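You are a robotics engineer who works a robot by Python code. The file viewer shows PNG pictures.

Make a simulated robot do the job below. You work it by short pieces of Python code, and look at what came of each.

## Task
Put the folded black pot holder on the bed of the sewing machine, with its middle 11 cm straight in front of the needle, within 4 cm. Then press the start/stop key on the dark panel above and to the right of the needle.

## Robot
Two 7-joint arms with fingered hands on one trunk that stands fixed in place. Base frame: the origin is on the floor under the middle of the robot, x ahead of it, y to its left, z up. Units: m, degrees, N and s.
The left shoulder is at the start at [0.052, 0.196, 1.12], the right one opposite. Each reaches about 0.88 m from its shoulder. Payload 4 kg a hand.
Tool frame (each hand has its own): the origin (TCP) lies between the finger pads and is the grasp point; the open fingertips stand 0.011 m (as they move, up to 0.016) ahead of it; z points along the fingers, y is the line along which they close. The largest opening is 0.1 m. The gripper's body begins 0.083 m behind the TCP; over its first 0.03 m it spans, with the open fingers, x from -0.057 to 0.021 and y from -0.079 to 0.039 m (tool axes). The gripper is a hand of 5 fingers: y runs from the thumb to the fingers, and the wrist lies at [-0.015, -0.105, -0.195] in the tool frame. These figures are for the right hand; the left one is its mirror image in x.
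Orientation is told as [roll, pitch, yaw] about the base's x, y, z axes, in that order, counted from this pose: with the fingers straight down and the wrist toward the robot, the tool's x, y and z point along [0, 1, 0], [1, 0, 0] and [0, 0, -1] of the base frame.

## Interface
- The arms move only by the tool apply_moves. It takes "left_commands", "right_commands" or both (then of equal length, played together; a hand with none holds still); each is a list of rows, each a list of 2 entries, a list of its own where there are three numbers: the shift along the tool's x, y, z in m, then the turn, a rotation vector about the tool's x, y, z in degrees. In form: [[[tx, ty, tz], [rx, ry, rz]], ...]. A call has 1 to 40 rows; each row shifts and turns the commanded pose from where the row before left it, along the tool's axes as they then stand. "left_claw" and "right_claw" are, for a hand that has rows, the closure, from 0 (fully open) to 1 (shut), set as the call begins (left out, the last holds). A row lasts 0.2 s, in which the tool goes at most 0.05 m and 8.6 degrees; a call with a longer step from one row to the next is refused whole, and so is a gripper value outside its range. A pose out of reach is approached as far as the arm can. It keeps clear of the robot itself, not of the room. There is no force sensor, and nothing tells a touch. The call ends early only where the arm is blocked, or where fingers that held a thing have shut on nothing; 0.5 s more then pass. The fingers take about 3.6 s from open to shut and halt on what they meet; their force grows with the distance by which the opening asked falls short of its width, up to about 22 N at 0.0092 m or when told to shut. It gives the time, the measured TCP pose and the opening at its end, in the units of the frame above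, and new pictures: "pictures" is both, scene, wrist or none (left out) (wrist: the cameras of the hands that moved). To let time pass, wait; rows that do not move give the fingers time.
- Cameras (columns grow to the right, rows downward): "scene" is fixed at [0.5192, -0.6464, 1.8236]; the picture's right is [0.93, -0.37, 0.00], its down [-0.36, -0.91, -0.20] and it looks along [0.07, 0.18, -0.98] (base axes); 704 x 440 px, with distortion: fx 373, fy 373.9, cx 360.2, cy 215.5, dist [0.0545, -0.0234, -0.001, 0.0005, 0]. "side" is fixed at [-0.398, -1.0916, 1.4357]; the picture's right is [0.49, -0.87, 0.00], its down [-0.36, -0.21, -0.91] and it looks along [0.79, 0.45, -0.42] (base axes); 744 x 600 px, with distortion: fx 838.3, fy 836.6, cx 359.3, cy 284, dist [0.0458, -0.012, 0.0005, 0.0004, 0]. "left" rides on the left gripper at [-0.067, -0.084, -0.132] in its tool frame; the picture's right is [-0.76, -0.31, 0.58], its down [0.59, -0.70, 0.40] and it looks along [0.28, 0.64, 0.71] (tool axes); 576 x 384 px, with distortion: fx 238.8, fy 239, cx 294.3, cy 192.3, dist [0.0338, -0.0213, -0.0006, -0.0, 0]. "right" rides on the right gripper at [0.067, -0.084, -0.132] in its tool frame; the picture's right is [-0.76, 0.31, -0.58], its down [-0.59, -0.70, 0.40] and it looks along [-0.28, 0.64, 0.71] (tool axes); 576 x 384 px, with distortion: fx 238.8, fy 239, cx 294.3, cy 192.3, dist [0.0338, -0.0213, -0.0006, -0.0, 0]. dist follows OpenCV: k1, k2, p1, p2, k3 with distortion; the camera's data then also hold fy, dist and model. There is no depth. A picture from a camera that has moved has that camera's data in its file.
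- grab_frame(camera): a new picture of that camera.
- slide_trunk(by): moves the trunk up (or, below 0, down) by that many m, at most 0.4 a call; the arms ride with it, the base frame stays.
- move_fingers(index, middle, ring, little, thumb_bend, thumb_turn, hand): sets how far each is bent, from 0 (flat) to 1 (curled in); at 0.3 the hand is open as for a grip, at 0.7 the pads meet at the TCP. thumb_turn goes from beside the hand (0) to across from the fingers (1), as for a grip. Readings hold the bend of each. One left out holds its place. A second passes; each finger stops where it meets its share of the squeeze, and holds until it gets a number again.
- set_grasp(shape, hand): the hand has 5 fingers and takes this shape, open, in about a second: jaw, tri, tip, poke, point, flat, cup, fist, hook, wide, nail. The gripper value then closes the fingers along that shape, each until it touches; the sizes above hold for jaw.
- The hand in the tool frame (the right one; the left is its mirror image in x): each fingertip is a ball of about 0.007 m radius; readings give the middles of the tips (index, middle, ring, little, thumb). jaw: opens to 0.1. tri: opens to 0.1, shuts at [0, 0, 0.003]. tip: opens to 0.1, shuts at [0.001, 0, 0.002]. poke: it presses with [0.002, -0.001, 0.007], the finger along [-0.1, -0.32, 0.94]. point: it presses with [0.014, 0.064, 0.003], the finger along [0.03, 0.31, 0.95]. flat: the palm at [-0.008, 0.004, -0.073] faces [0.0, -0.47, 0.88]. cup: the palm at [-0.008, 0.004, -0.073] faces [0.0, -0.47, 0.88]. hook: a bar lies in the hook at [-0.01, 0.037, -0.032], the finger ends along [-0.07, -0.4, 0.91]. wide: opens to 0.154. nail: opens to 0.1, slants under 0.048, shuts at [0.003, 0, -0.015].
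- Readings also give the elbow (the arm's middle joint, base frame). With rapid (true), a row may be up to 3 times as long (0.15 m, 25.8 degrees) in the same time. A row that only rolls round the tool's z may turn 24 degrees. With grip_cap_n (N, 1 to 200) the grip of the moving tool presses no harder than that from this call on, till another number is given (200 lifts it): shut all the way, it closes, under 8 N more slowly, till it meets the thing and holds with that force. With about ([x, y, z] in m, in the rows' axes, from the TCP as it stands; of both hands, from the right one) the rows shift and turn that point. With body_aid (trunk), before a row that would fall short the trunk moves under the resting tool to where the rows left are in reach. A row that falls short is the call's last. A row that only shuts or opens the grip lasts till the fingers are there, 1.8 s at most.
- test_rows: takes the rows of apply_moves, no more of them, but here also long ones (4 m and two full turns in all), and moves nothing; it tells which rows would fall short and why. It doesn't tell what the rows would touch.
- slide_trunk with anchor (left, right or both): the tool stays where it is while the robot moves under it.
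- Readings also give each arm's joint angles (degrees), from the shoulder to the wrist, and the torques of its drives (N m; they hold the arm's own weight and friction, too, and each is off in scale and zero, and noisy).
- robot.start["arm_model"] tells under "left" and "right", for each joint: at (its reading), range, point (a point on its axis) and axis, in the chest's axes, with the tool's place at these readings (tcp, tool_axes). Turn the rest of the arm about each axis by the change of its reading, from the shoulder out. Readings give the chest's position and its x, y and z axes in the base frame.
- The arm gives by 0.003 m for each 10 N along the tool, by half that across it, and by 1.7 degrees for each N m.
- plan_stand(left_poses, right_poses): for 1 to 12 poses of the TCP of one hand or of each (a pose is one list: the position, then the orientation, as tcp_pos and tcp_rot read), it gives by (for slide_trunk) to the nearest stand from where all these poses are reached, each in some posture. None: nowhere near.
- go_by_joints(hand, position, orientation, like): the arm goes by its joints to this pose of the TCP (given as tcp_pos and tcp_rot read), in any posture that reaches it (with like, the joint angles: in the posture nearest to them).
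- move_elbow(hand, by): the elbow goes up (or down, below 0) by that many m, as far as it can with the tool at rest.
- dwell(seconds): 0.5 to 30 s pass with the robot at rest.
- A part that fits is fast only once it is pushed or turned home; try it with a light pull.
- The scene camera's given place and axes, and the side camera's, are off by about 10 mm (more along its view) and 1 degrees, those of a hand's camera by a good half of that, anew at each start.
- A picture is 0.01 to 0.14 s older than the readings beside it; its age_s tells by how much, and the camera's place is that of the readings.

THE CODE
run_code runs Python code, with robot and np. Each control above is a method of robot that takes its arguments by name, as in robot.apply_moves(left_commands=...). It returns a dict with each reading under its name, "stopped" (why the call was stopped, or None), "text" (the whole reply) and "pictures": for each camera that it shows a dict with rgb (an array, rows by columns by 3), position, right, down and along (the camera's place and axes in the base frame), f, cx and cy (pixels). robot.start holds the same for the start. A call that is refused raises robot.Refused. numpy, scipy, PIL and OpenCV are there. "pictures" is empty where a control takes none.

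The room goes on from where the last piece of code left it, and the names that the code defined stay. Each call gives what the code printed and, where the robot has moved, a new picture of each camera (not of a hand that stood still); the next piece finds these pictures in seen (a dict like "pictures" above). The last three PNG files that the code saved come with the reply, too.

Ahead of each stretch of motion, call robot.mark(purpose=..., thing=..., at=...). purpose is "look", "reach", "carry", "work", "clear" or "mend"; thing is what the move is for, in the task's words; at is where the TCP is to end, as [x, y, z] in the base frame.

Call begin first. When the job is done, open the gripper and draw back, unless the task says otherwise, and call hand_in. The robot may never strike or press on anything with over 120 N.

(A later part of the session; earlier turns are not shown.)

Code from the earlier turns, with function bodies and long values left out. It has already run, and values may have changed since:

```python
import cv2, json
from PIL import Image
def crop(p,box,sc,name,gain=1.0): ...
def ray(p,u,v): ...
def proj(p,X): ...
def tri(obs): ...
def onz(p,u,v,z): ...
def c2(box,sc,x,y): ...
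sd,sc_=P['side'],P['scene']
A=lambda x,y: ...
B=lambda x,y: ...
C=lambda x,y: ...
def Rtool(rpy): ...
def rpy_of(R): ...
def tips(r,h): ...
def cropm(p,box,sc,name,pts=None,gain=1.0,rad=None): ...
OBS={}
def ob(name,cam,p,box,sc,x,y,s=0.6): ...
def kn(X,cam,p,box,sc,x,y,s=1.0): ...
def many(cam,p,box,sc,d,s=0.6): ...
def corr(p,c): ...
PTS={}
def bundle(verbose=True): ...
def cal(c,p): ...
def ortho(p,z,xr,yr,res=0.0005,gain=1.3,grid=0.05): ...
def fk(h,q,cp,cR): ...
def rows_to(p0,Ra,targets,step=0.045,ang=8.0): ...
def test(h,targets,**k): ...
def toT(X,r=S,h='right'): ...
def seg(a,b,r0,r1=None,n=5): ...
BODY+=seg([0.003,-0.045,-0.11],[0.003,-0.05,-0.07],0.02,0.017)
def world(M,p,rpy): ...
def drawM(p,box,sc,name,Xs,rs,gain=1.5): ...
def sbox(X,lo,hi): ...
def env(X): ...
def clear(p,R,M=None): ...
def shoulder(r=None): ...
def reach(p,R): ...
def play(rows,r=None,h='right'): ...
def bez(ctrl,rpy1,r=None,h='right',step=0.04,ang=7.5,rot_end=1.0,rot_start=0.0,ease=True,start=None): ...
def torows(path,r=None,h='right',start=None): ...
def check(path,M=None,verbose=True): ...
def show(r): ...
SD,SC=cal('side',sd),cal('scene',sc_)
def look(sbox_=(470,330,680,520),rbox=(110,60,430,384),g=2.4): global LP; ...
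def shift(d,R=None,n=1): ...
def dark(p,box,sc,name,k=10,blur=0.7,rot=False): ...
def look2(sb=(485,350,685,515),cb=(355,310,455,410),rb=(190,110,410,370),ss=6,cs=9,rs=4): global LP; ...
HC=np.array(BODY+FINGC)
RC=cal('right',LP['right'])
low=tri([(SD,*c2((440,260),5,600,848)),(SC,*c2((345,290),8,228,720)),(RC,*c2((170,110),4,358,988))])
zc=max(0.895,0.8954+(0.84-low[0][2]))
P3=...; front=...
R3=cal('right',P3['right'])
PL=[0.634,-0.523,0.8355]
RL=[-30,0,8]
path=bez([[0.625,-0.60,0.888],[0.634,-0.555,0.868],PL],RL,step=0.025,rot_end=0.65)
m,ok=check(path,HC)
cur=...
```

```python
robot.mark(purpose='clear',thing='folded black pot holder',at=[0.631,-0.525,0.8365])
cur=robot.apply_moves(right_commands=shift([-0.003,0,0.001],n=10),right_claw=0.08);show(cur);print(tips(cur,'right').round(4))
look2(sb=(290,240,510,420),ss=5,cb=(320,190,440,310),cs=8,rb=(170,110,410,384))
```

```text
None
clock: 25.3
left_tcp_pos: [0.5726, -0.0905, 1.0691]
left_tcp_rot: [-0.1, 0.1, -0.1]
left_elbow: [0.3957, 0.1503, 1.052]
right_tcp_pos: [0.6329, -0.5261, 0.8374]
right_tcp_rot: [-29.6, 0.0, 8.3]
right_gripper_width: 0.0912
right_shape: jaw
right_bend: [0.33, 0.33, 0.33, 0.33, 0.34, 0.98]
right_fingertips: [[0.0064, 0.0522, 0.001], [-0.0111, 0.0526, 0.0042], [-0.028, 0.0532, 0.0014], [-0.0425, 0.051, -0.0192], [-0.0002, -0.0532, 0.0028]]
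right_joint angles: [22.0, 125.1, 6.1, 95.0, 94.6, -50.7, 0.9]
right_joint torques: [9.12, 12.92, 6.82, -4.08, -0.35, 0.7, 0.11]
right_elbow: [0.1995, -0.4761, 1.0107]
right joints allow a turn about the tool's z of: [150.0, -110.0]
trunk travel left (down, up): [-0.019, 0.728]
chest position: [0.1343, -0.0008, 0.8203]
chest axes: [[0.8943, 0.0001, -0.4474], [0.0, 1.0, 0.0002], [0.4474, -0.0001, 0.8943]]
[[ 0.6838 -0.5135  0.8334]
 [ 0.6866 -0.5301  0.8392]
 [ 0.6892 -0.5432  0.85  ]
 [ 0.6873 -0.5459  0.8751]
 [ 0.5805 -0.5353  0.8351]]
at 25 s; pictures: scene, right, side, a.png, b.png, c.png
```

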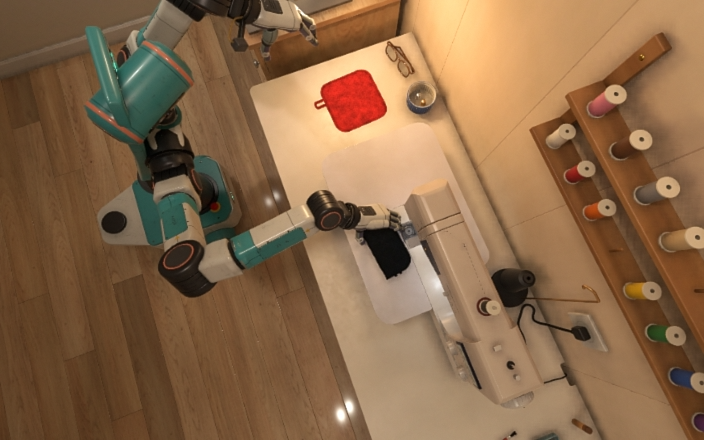

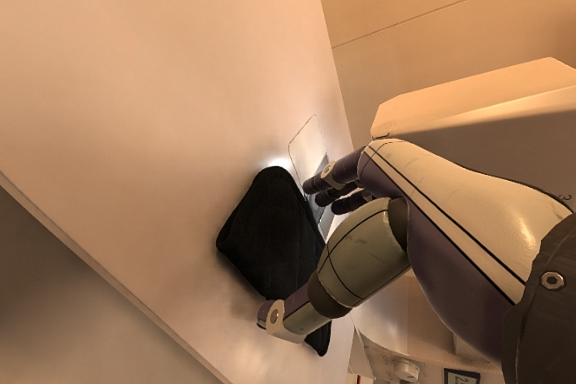

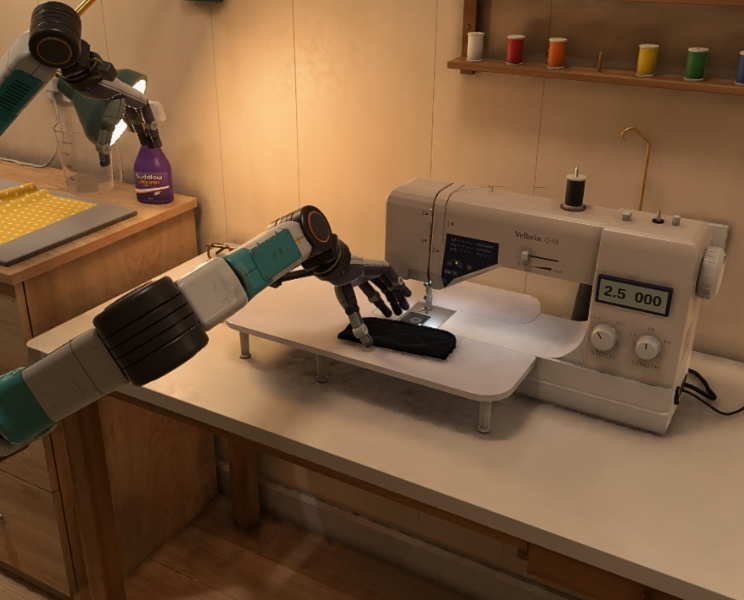

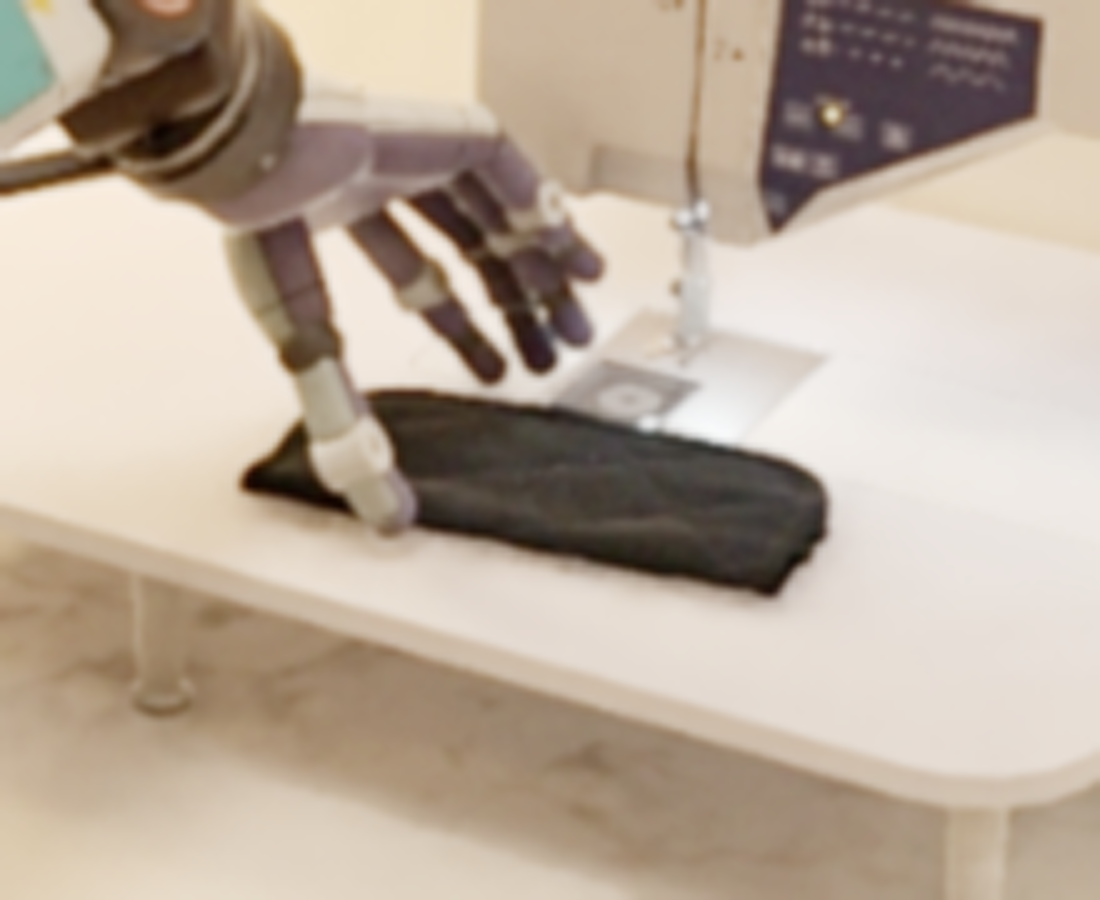

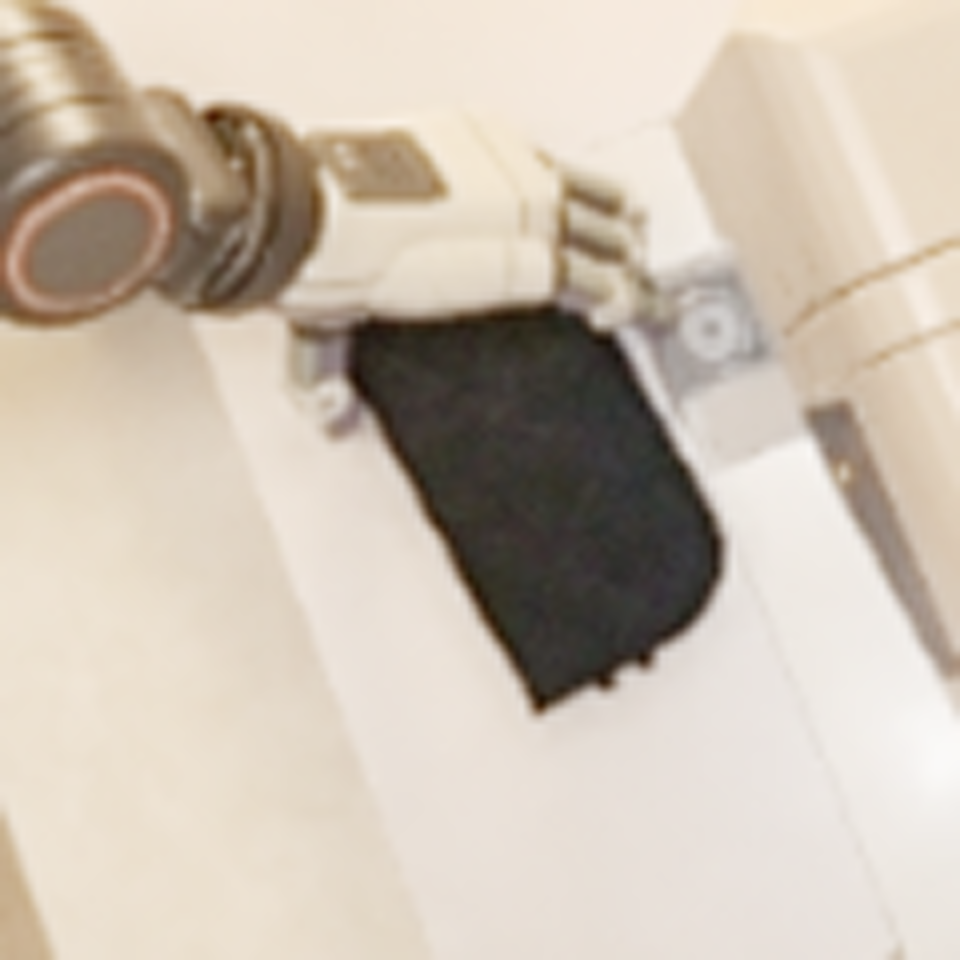

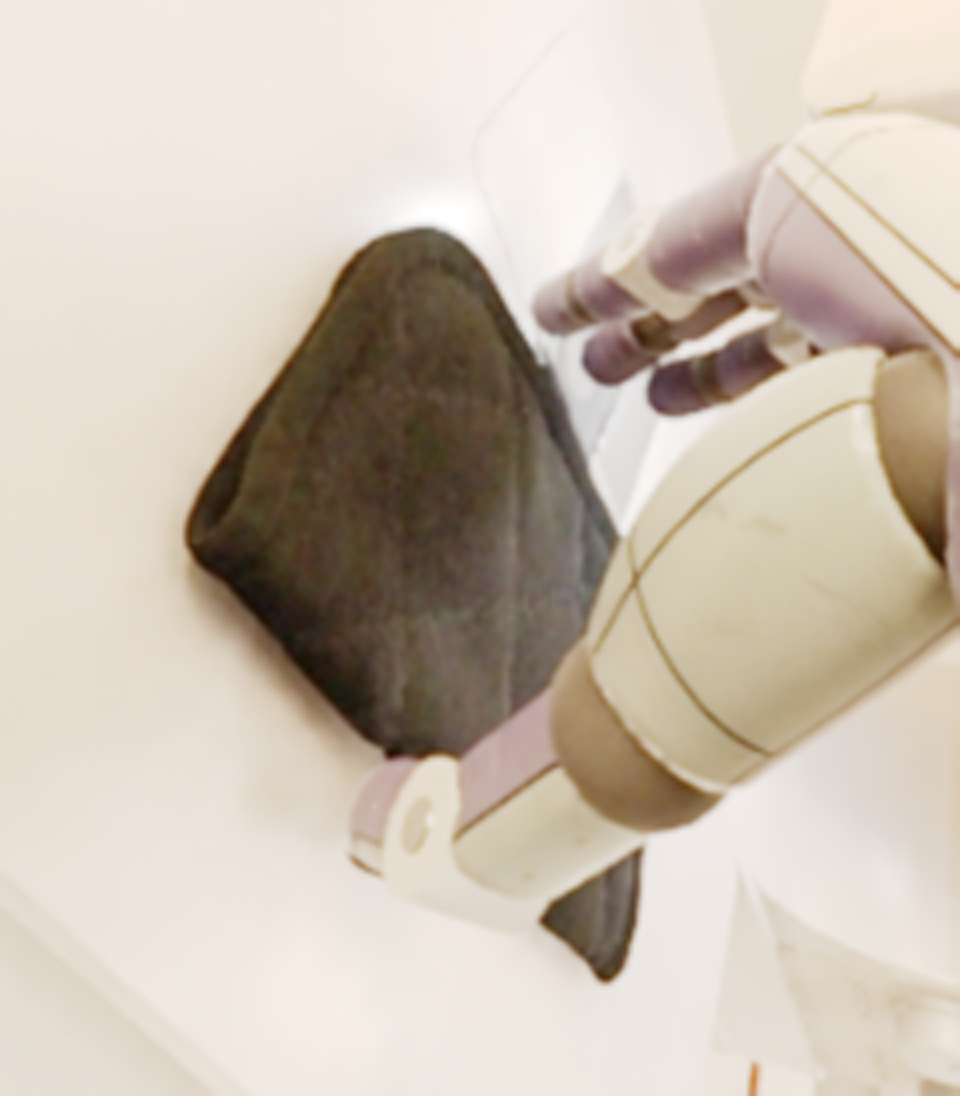

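```python
RC=cal('right',LP['right'])
NL=tri([(SD,*c2((290,240),5,243,484)),(RC,*c2((170,110),4,190,545))]);NR=tri([(SD,*c2((290,240),5,776,594)),(SC,*c2((320,190),8,538,712))])
print(NL,NR);e=(NL[0]-NR[0])[:2];e/=np.linalg.norm(e);mid=(NL[0]+NR[0])[:2]/2+0.042*np.array([e[1],-e[0]]);print('middle',mid,'off',mid-[0.638,-0.549])
path=bez([[0.628,-0.526,0.872],[0.618,-0.560,0.884]],[-17,-20,4],step=0.02,rot_start=0.2)
m,ok=check(path)
if ok and m>0.005 and np.linalg.norm(mid-[0.638,-0.549])<0.02:
    robot.mark(purpose='clear',thing='folded black pot holder',at=[0.618,-0.560,0.884])
    cur=robot.apply_moves(right_commands=torows(path))
    robot.mark(purpose='reach',thing='start/stop key',at=[0.645,-0.615,0.868])
    cur=robot.set_grasp(shape='point',hand='right');show(cur);print(tips(cur,'right').round(4))
    look2(sb=(290,220,510,400),ss=5,cb=(320,190,440,310),cs=8,rb=(170,110,410,384))
```

```text
(array([ 0.5842, -0.4786,  0.8254]), [0.0002, 0.0002]) (array([ 0.607 , -0.6498,  0.8241]), [0.0012, 0.0012])
middle [ 0.63723242 -0.5586555 ] off [-0.00076758 -0.0096555 ]
[ 0.631 -0.527  0.847] [-30.   0.   8.] 0.4962 {'table': 0.104, 'bed': 0.023, 'mach': 0.008}
[ 0.628 -0.531  0.86 ] [-27.  -4.   8.] 0.4962 {'table': 0.118, 'bed': 0.037, 'mach': 0.014}
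[ 0.624 -0.54   0.873] [-23. -11.   7.] 0.4957 {'table': 0.124, 'bed': 0.043, 'mach': 0.021}
[ 0.621 -0.551  0.88 ] [-20. -16.   5.] 0.496 {'table': 0.126, 'bed': 0.045, 'mach': 0.027}
[ 0.618 -0.56   0.884] [-17. -20.   4.] 0.4965 {'table': 0.126, 'bed': 0.045, 'mach': 0.031}
every row is in reach
right fingertips at the last pose, as now bent (base frame): [[0.666, -0.551, 0.898], [0.667, -0.568, 0.9], [0.665, -0.584, 0.908], [0.656, -0.593, 0.929], [0.568, -0.564, 0.862]]
None
clock: 28.5
left_tcp_pos: [0.5726, -0.0905, 1.0691]
left_tcp_rot: [-0.1, 0.1, -0.1]
left_elbow: [0.3984, 0.149, 1.0535]
right_tcp_pos: [0.6172, -0.56, 0.8828]
right_tcp_rot: [-17.2, -19.8, 4.0]
right_gripper_width: 0.0002
right_shape: point
right_bend: [0.25, 0.95, 0.98, 0.94, 0.93, 0.57]
right_fingertips: [[0.0132, 0.0643, -0.0035], [-0.0098, -0.0173, -0.0369], [-0.0239, -0.0209, -0.0475], [-0.0355, -0.0168, -0.0459], [0.019, 0.0326, -0.0246]]
right_joint angles: [43.4, 111.3, -1.9, 94.1, 94.2, -46.9, 1.4]
right_joint torques: [6.78, 14.3, 8.07, -2.52, -0.16, 0.91, 0.05]
right_elbow: [0.1455, -0.5147, 0.94]
trunk travel left (down, up): [-0.019, 0.728]
chest position: [0.1347, -0.0009, 0.8217]
chest axes: [[0.8952, 0.0001, -0.4457], [0.0, 1.0, 0.0002], [0.4457, -0.0002, 0.8952]]
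[[ 0.6768 -0.5422  0.9041]
 [ 0.588  -0.5605  0.9128]
 [ 0.5805 -0.5714  0.9251]
 [ 0.5845 -0.5827  0.9282]
 [ 0.64   -0.5329  0.9107]]
at 29 s; pictures: scene, right, side, a.png, b.png, c.png
```

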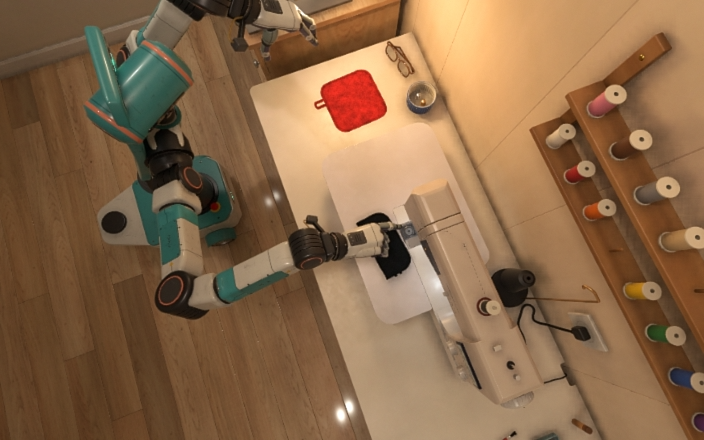

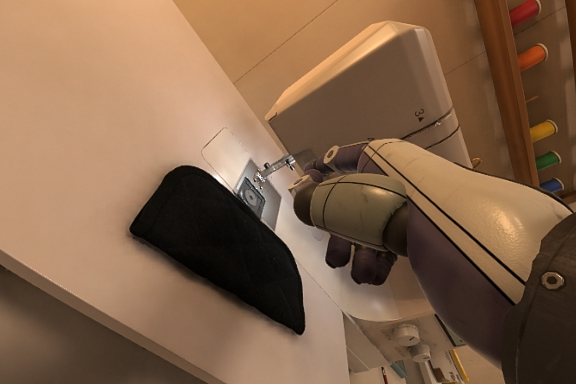

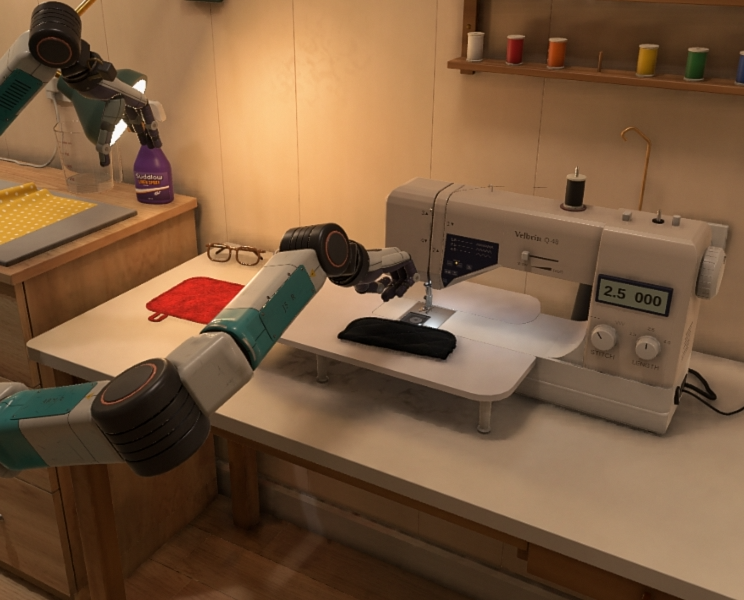

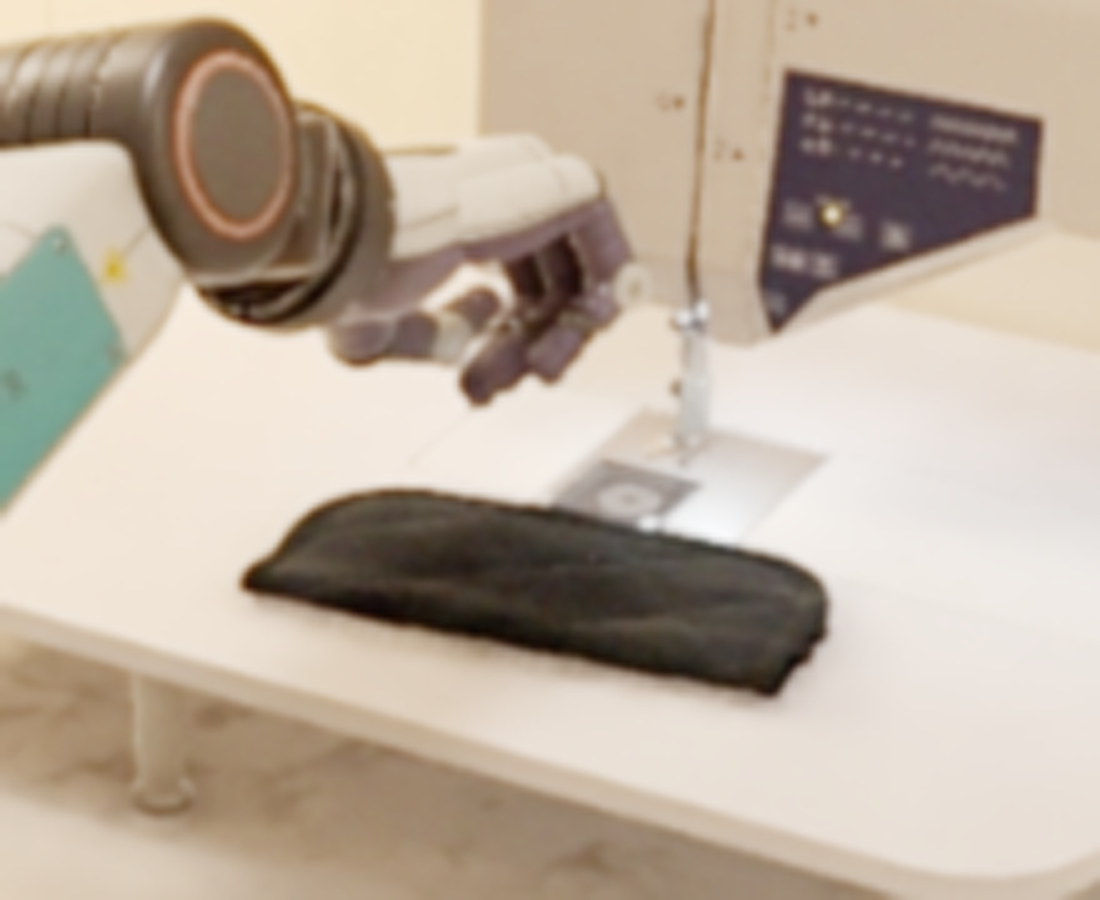

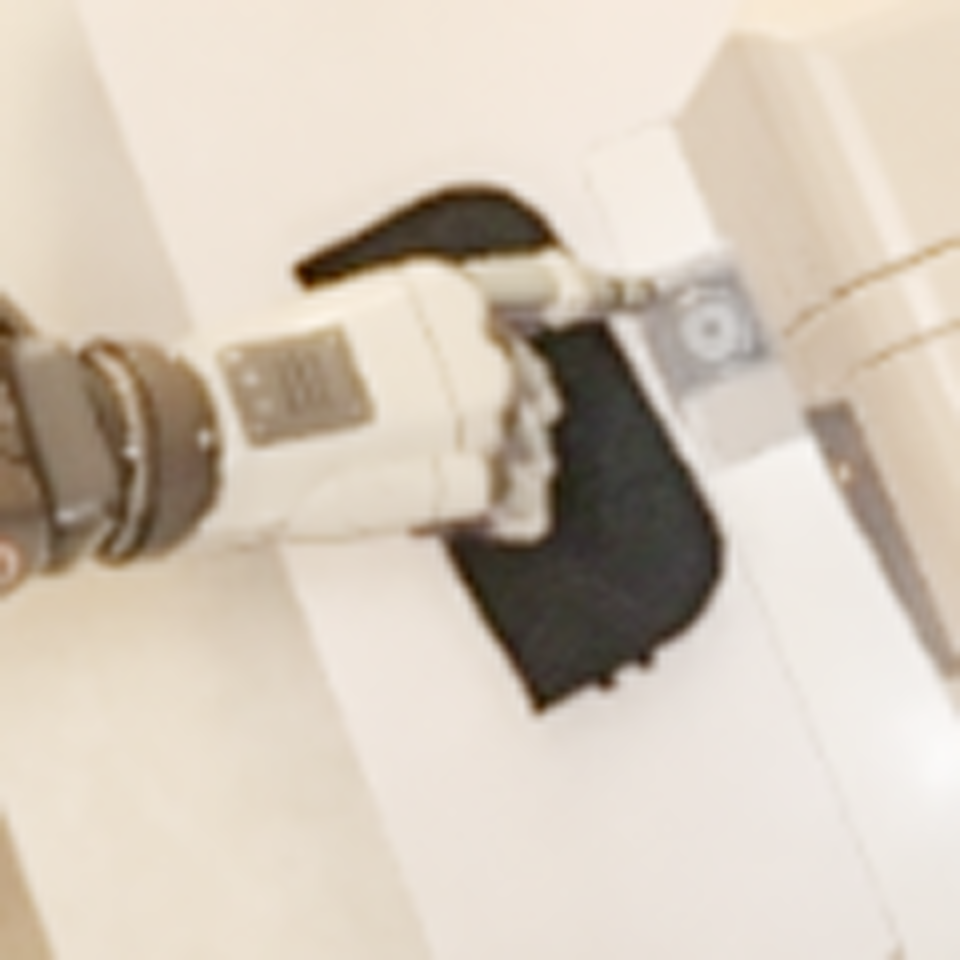

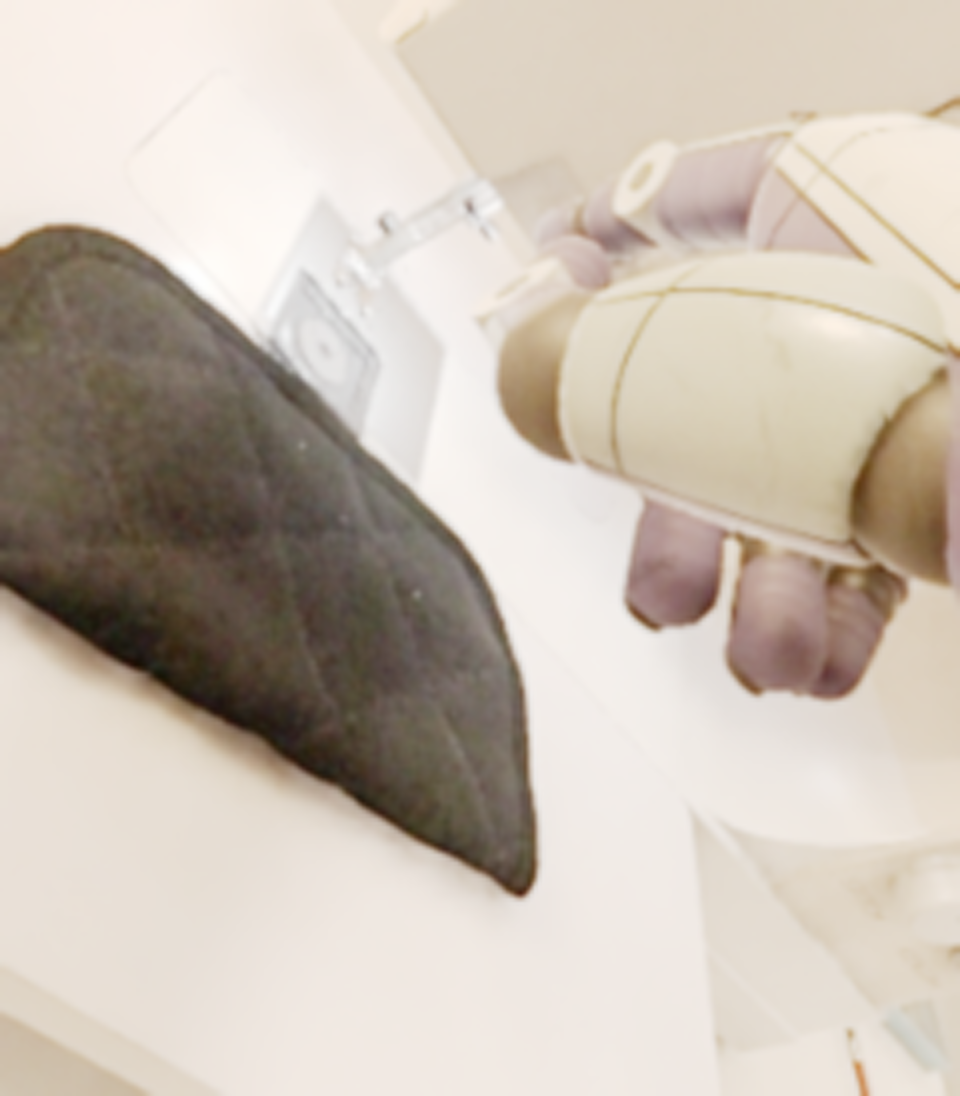

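```python
def fr2px(p,c,r,x=0.7115): return proj(p,[x,-0.57-c*0.000125,0.99-r*0.000125])[0]
R3=cal('right',P3['right'])
FH=dict(led=(368,442),panelTL=(219,81),tri2=(107,339),sq=(283,587),ftri=(356,577),k1=(283,467),ndl=(543,467),pbot=(165,815),pbend=(340,660))
FS=dict(tri2=(107,343),sq=(283,593),ftri=(352,583),k1=(281,470),ndl=(541,469),pbot=(230,818),pbend=(345,662))
for n,(c,r) in FH.items(): OBS.setdefault(n,[]).append(('right',P3['right'],*fr2px(R3,c,r),0.5))
for n,(c,r) in FS.items(): OBS.setdefault(n,[]).append(('side',sd,*fr2px(SD,c,r),0.5))
keypx={n:fr2px(R3,*v) for n,v in dict(c=(263,587),l=(214,587),r=(309,587),t=(263,555),b=(263,619),footl=(317,587)).items()}
P4=dict(LP)
many('right',P3['right'],(175,0),8,dict(bobbin=(315,479)),0.6)
many('right',P4['right'],(170,110),4,dict(bobbin=(325,349)),0.7)
OBS['plateFR']=OBS['plateFR'][:2]
bundle(False)
SD,SC,R3=cal('side',sd),cal('scene',sc_),cal('right',P3['right'])
for n in list(FH)+['bobbin']: print(n,PTS[n].round(4))
xk=PTS['sq'][0]
for n,(u,v) in keypx.items():
    o,d=ray(R3,u,v);print(n,(o+d*(xk-o[0])/d[0]).round(4))
```

```text
scene [  8.5  -1.  -15.7] [ 0.04  0.01 -0.7 ]
side [ 0.2 -4.9 -4.2] [ 0.24 -0.61 -0.23]
right [ -1.4  -2.  -11.3] [ 0.21 -0.1  -0.09]
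left [5.7 3.1 7.5] [0.19 0.03 0.32]
[('known', 'side', array([-1. , -1.5]))] 20.88801106063015
led [ 0.7112 -0.6162  0.9347]
panelTL [ 0.712  -0.598   0.9799]
tri2 [ 0.7111 -0.5836  0.9476]
sq [ 0.7111 -0.6056  0.9166]
ftri [ 0.7105 -0.6145  0.918 ]
k1 [ 0.7109 -0.6055  0.9317]
ndl [ 0.7109 -0.638   0.9317]
pbot [ 0.7218 -0.5942  0.8832]
pbend [ 0.7119 -0.613   0.9073]
bobbin [ 0.7105 -0.5494  0.8195]
c [ 0.7111 -0.6031  0.9166]
l [ 0.7111 -0.597   0.9166]
r [ 0.7111 -0.6088  0.9166]
t [ 0.7111 -0.6031  0.9206]
b [ 0.7111 -0.6031  0.9126]
footl [ 0.7111 -0.6098  0.9166]
at 29 s; pictures: none, as the robot has not moved
```

```python
TIP=np.array(cur['right_fingertips'][0])
HP=np.array(BODY+seg([0.01,0.025,-0.075],TIP,0.012,0.007,7)+seg([0.005,-0.035,-0.075],[0.019,0.03,-0.022],0.018,0.01)+[[x,y,z,0.013] for x in(-0.01,-0.027,-0.043) for y,z in((0.02,-0.025),(-0.015,-0.035))])
def tippath(ctrl,rpy,**k):
    R=Rtool(cur['right_tcp_rot']);t0=np.array(cur['right_tcp_pos'])+R@TIP
    return [(p-Q@TIP,Q) for p,Q in bez(ctrl,rpy,start=(t0,R),**k)]
RP=[0,-56,-2];AIM=np.array([0.711,-0.6023,0.9168])
path=tippath([[0.672,-0.595,0.915],AIM-[0.022,0,0]],RP,step=0.02,ang=7)
m,ok=check(path,HP)
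if ok and m>0.008:
    robot.mark(purpose='reach',thing='start/stop key',at=list(map(float,path[-1][0])))
    cur=robot.apply_moves(right_commands=torows(path));show(cur);print(tips(cur,'right').round(4))
    LP={c:robot.grab_frame(camera=c)['pictures'][c] for c in('side','right','scene')};P5=dict(LP)
    t=tips(cur,'right')[:1]
    cropm(cal('side',LP['side']),(390,220,510,320),9,'a.png',t,1.8,0.007)
    cropm(cal('scene',LP['scene']),(380,220,460,280),12,'b.png',t,1.5,0.007)
    cropm(cal('right',LP['right']),(250,110,390,220),8,'c.png',t,1.8,0.007)
```

```text
[ 0.618 -0.566  0.88 ] [-16. -23.   4.] 0.4924 {'table': 0.154, 'bed': 0.073, 'mach': 0.024}
[ 0.621 -0.575  0.876] [-14. -29.   4.] 0.4907 {'table': 0.148, 'bed': 0.067, 'mach': 0.024}
[ 0.624 -0.585  0.872] [-12. -35.   3.] 0.4913 {'table': 0.14, 'bed': 0.059, 'mach': 0.024}
[ 0.63  -0.596  0.868] [ -9. -41.   3.] 0.4949 {'table': 0.13, 'bed': 0.049, 'mach': 0.023}
[ 0.638 -0.605  0.865] [ -6. -47.   1.] 0.5014 {'table': 0.119, 'bed': 0.038, 'mach': 0.021}
[ 0.647 -0.612  0.863] [ -3. -52.  -0.] 0.5091 {'table': 0.107, 'bed': 0.028, 'mach': 0.016}
[ 0.656 -0.614  0.862] [  0. -56.  -2.] 0.5149 {'table': 0.092, 'bed': 0.021, 'mach': 0.011}
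every row is in reach
right fingertips at the last pose, as now bent (base frame): [[0.687, -0.602, 0.917], [0.614, -0.622, 0.868], [0.603, -0.637, 0.871], [0.606, -0.649, 0.873], [0.652, -0.595, 0.902]]
None
clock: 30.6
left_tcp_pos: [0.5726, -0.0906, 1.0691]
left_tcp_rot: [-0.1, 0.0, -0.1]
left_elbow: [0.3984, 0.149, 1.0535]
right_tcp_pos: [0.6534, -0.6148, 0.862]
right_tcp_rot: [0.1, -56.3, -2.0]
right_gripper_width: 0.0002
right_shape: point
right_bend: [0.26, 1.0, 1.0, 1.0, 1.0, 0.87]
right_fingertips: [[0.0145, 0.0617, -0.0027], [-0.0086, -0.019, -0.0445], [-0.0223, -0.0224, -0.0512], [-0.0337, -0.0185, -0.0538], [0.0182, 0.0305, -0.0251]]
right_joint angles: [106.7, 98.6, -70.3, 88.6, 139.9, -10.1, -47.7]
right_joint torques: [5.45, 3.3, 8.85, 0.24, 0.2, 0.76, 0.12]
right_elbow: [0.1317, -0.5414, 0.8288]
right joints allow a turn about the tool's z of: [0.0, -140.0]
trunk travel left (down, up): [-0.019, 0.728]
chest position: [0.1347, -0.001, 0.8217]
chest axes: [[0.8952, 0.0, -0.4457], [0.0001, 1.0, 0.0002], [0.4457, -0.0002, 0.8952]]
[[ 0.6859 -0.6014  0.9148]
 [ 0.6056 -0.6218  0.8709]
 [ 0.5977 -0.6353  0.8718]
 [ 0.5973 -0.6467  0.8764]
 [ 0.6501 -0.5965  0.9013]]
at 31 s; pictures: scene, right, side, a.png, b.png, c.png
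```

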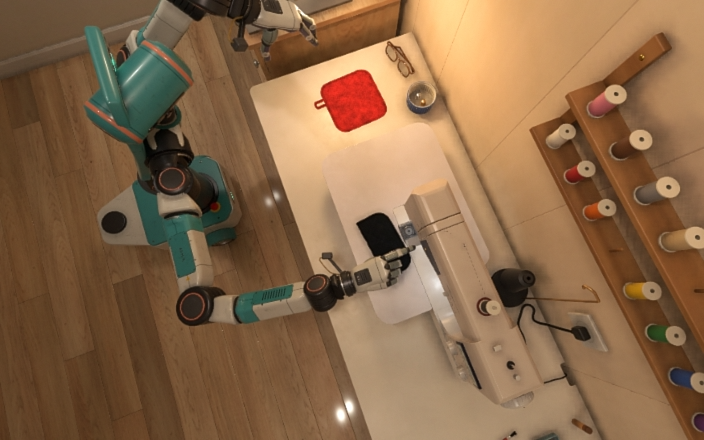

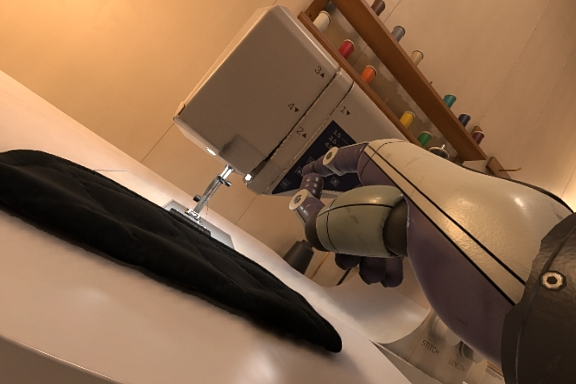

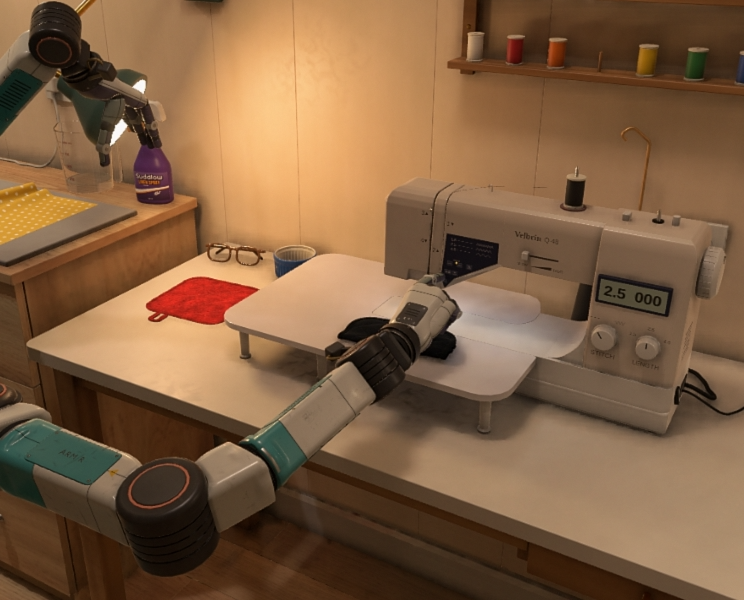

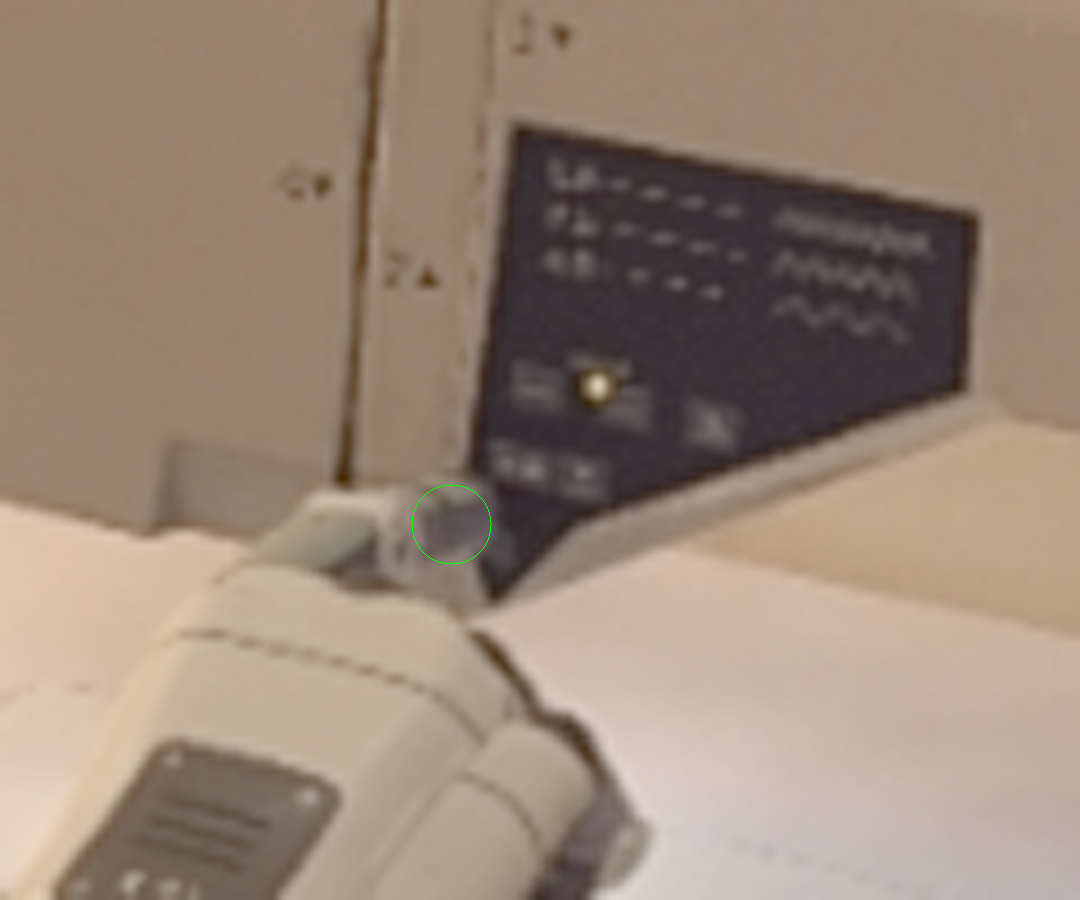

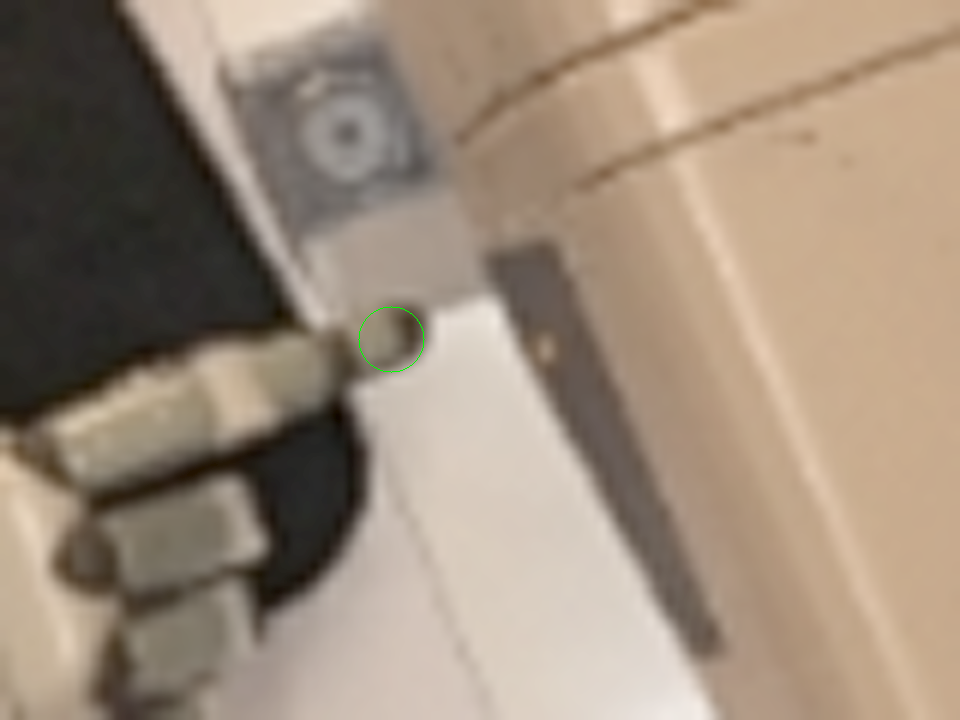

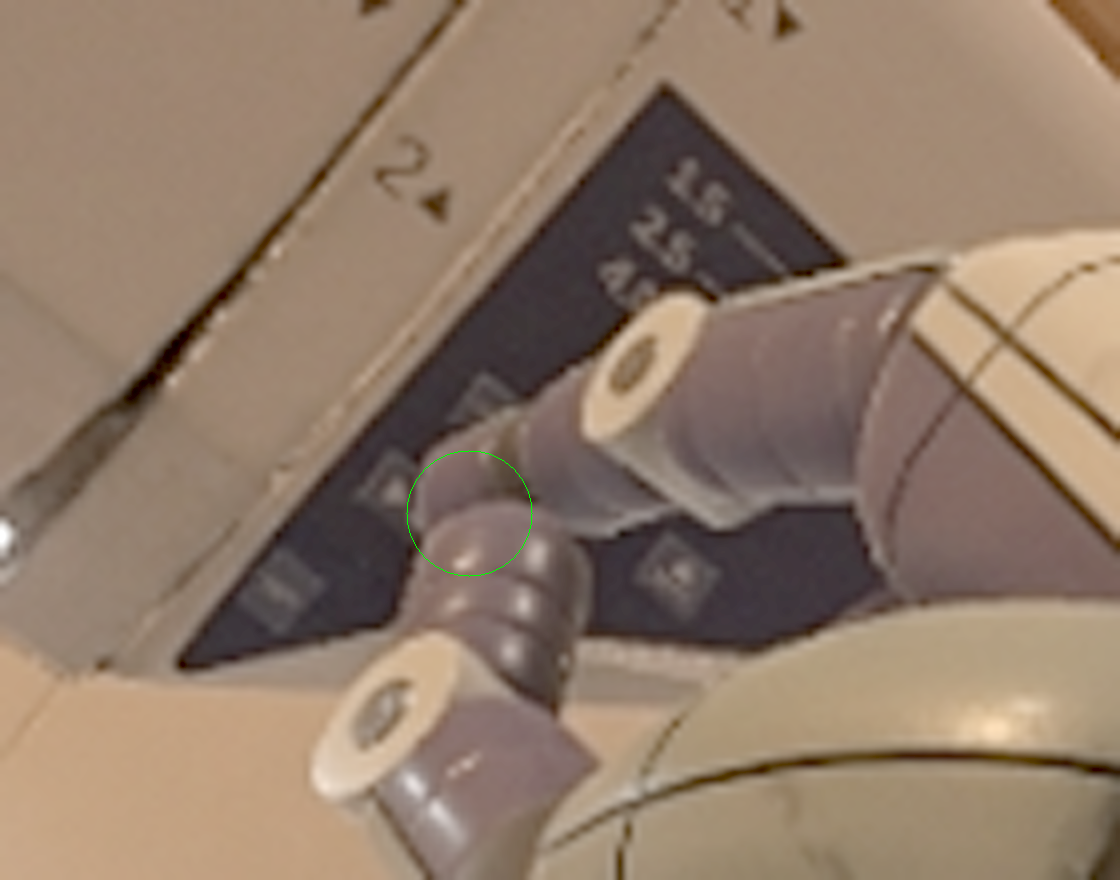

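```python
R5=cal('right',P5['right'])
for n,xy in dict(panelTL=(665,82),tri2=(438,204),pbot=(176,667),ndl=(678,575)).items():
    u,v=c2((250,110),8,*xy);o,d=ray(R5,u,v);X=o+d*(PTS[n][0]-o[0])/d[0];print(n,((X-PTS[n])*1000).round(1))
print('visual tip',tri([(R5,*c2((250,110),8,476,497)),(SD,*c2((390,220),9,456,517)),(SC,*c2((380,220),12,394,336))]))
R=Rtool(cur['right_tcp_rot']);p=np.array(cur['right_tcp_pos'])
for t in (TIP,cur['right_fingertips'][0],[0.0138,0.0618,-0.0037]): print((p+R@t).round(4))
Image.fromarray(front(R5,x=0.711)).save('a.png')
```

```text
panelTL [0.  0.2 0.8]
tri2 [0.  0.1 0.6]
pbot [0.  0.3 1.6]
ndl [0.  0.1 1.1]
visual tip (array([ 0.6865, -0.6015,  0.9164]), [0.0005, 0.0007, 0.0002])
[ 0.6866 -0.6028  0.9174]
[ 0.6859 -0.6014  0.9148]
[ 0.6851 -0.6021  0.9155]
at 31 s; pictures: a.png
```

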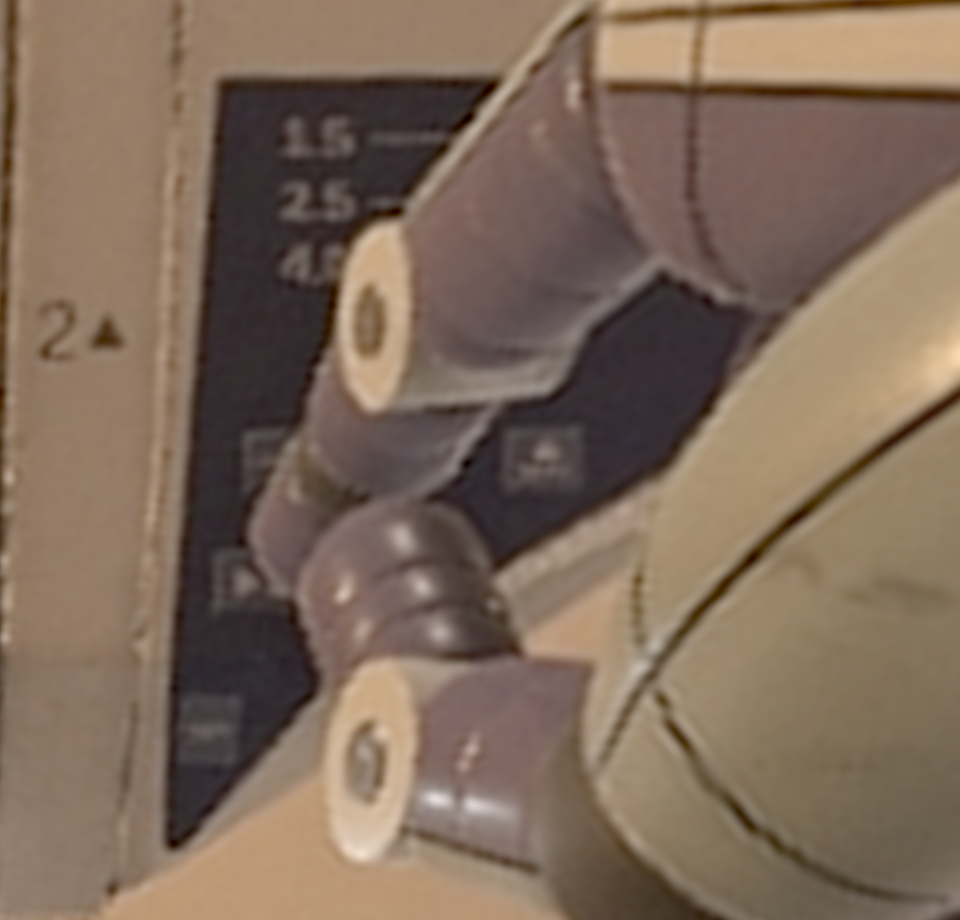

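```python
S5=cur
p=np.array(cur['right_tcp_pos'])
robot.mark(purpose='work',thing='start/stop key',at=list(map(float,p+[0.021,-0.0005,0.0012])))
rows=shift([0.013,-0.0005,0.0012],n=2)+shift([0.008,0,0],n=3)
cur=robot.apply_moves(right_commands=rows);show(cur);print(tips(cur,'right').round(4))
def look3():
    global LP
    LP={c:robot.grab_frame(camera=c)['pictures'][c] for c in('side','right','scene')}
    t=tips(cur,'right')[:1]
    cropm(cal('side',LP['side']),(390,220,690,340),4,'a.png',None,1.5)
    cropm(cal('scene',LP['scene']),(380,220,460,280),12,'b.png',t,1.5,0.007)
    Image.fromarray(front(cal('right',LP['right']),x=0.711)).save('c.png')
look3()
```

```text
None
clock: 32.0
left_tcp_pos: [0.5716, -0.09, 1.0715]
left_tcp_rot: [-0.1, 0.0, -0.1]
left_elbow: [0.3984, 0.149, 1.0535]
right_tcp_pos: [0.6726, -0.6141, 0.8659]
right_tcp_rot: [0.1, -56.8, -2.2]
right_gripper_width: 0.0933
right_shape: point
right_bend: [0.28, 1.0, 1.0, 1.0, 1.0, 0.87]
right_fingertips: [[0.0138, 0.058, -0.0018], [-0.0086, -0.019, -0.0445], [-0.0223, -0.0224, -0.0512], [-0.0337, -0.0185, -0.0538], [0.0182, 0.0305, -0.0251]]
right_joint angles: [105.0, 95.3, -67.9, 85.6, 137.1, -10.1, -45.9]
right_joint torques: [7.35, 0.22, 7.8, 0.05, 0.3, 0.78, 0.03]
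right_elbow: [0.1493, -0.5417, 0.8246]
right joints allow a turn about the tool's z of: [0.0, 0.0]
trunk travel left (down, up): [-0.019, 0.728]
chest position: [0.1325, 0.0008, 0.8226]
chest axes: [[0.8955, 0.0, -0.4452], [0.0001, 1.0, 0.0003], [0.4452, -0.0003, 0.8955]]
[[ 0.7033 -0.6015  0.9154]
 [ 0.6247 -0.6209  0.8744]
 [ 0.6167 -0.6344  0.8752]
 [ 0.6162 -0.6458  0.8798]
 [ 0.669  -0.5958  0.9052]]
at 33 s; pictures: scene, right, side, a.png, b.png, c.png
```

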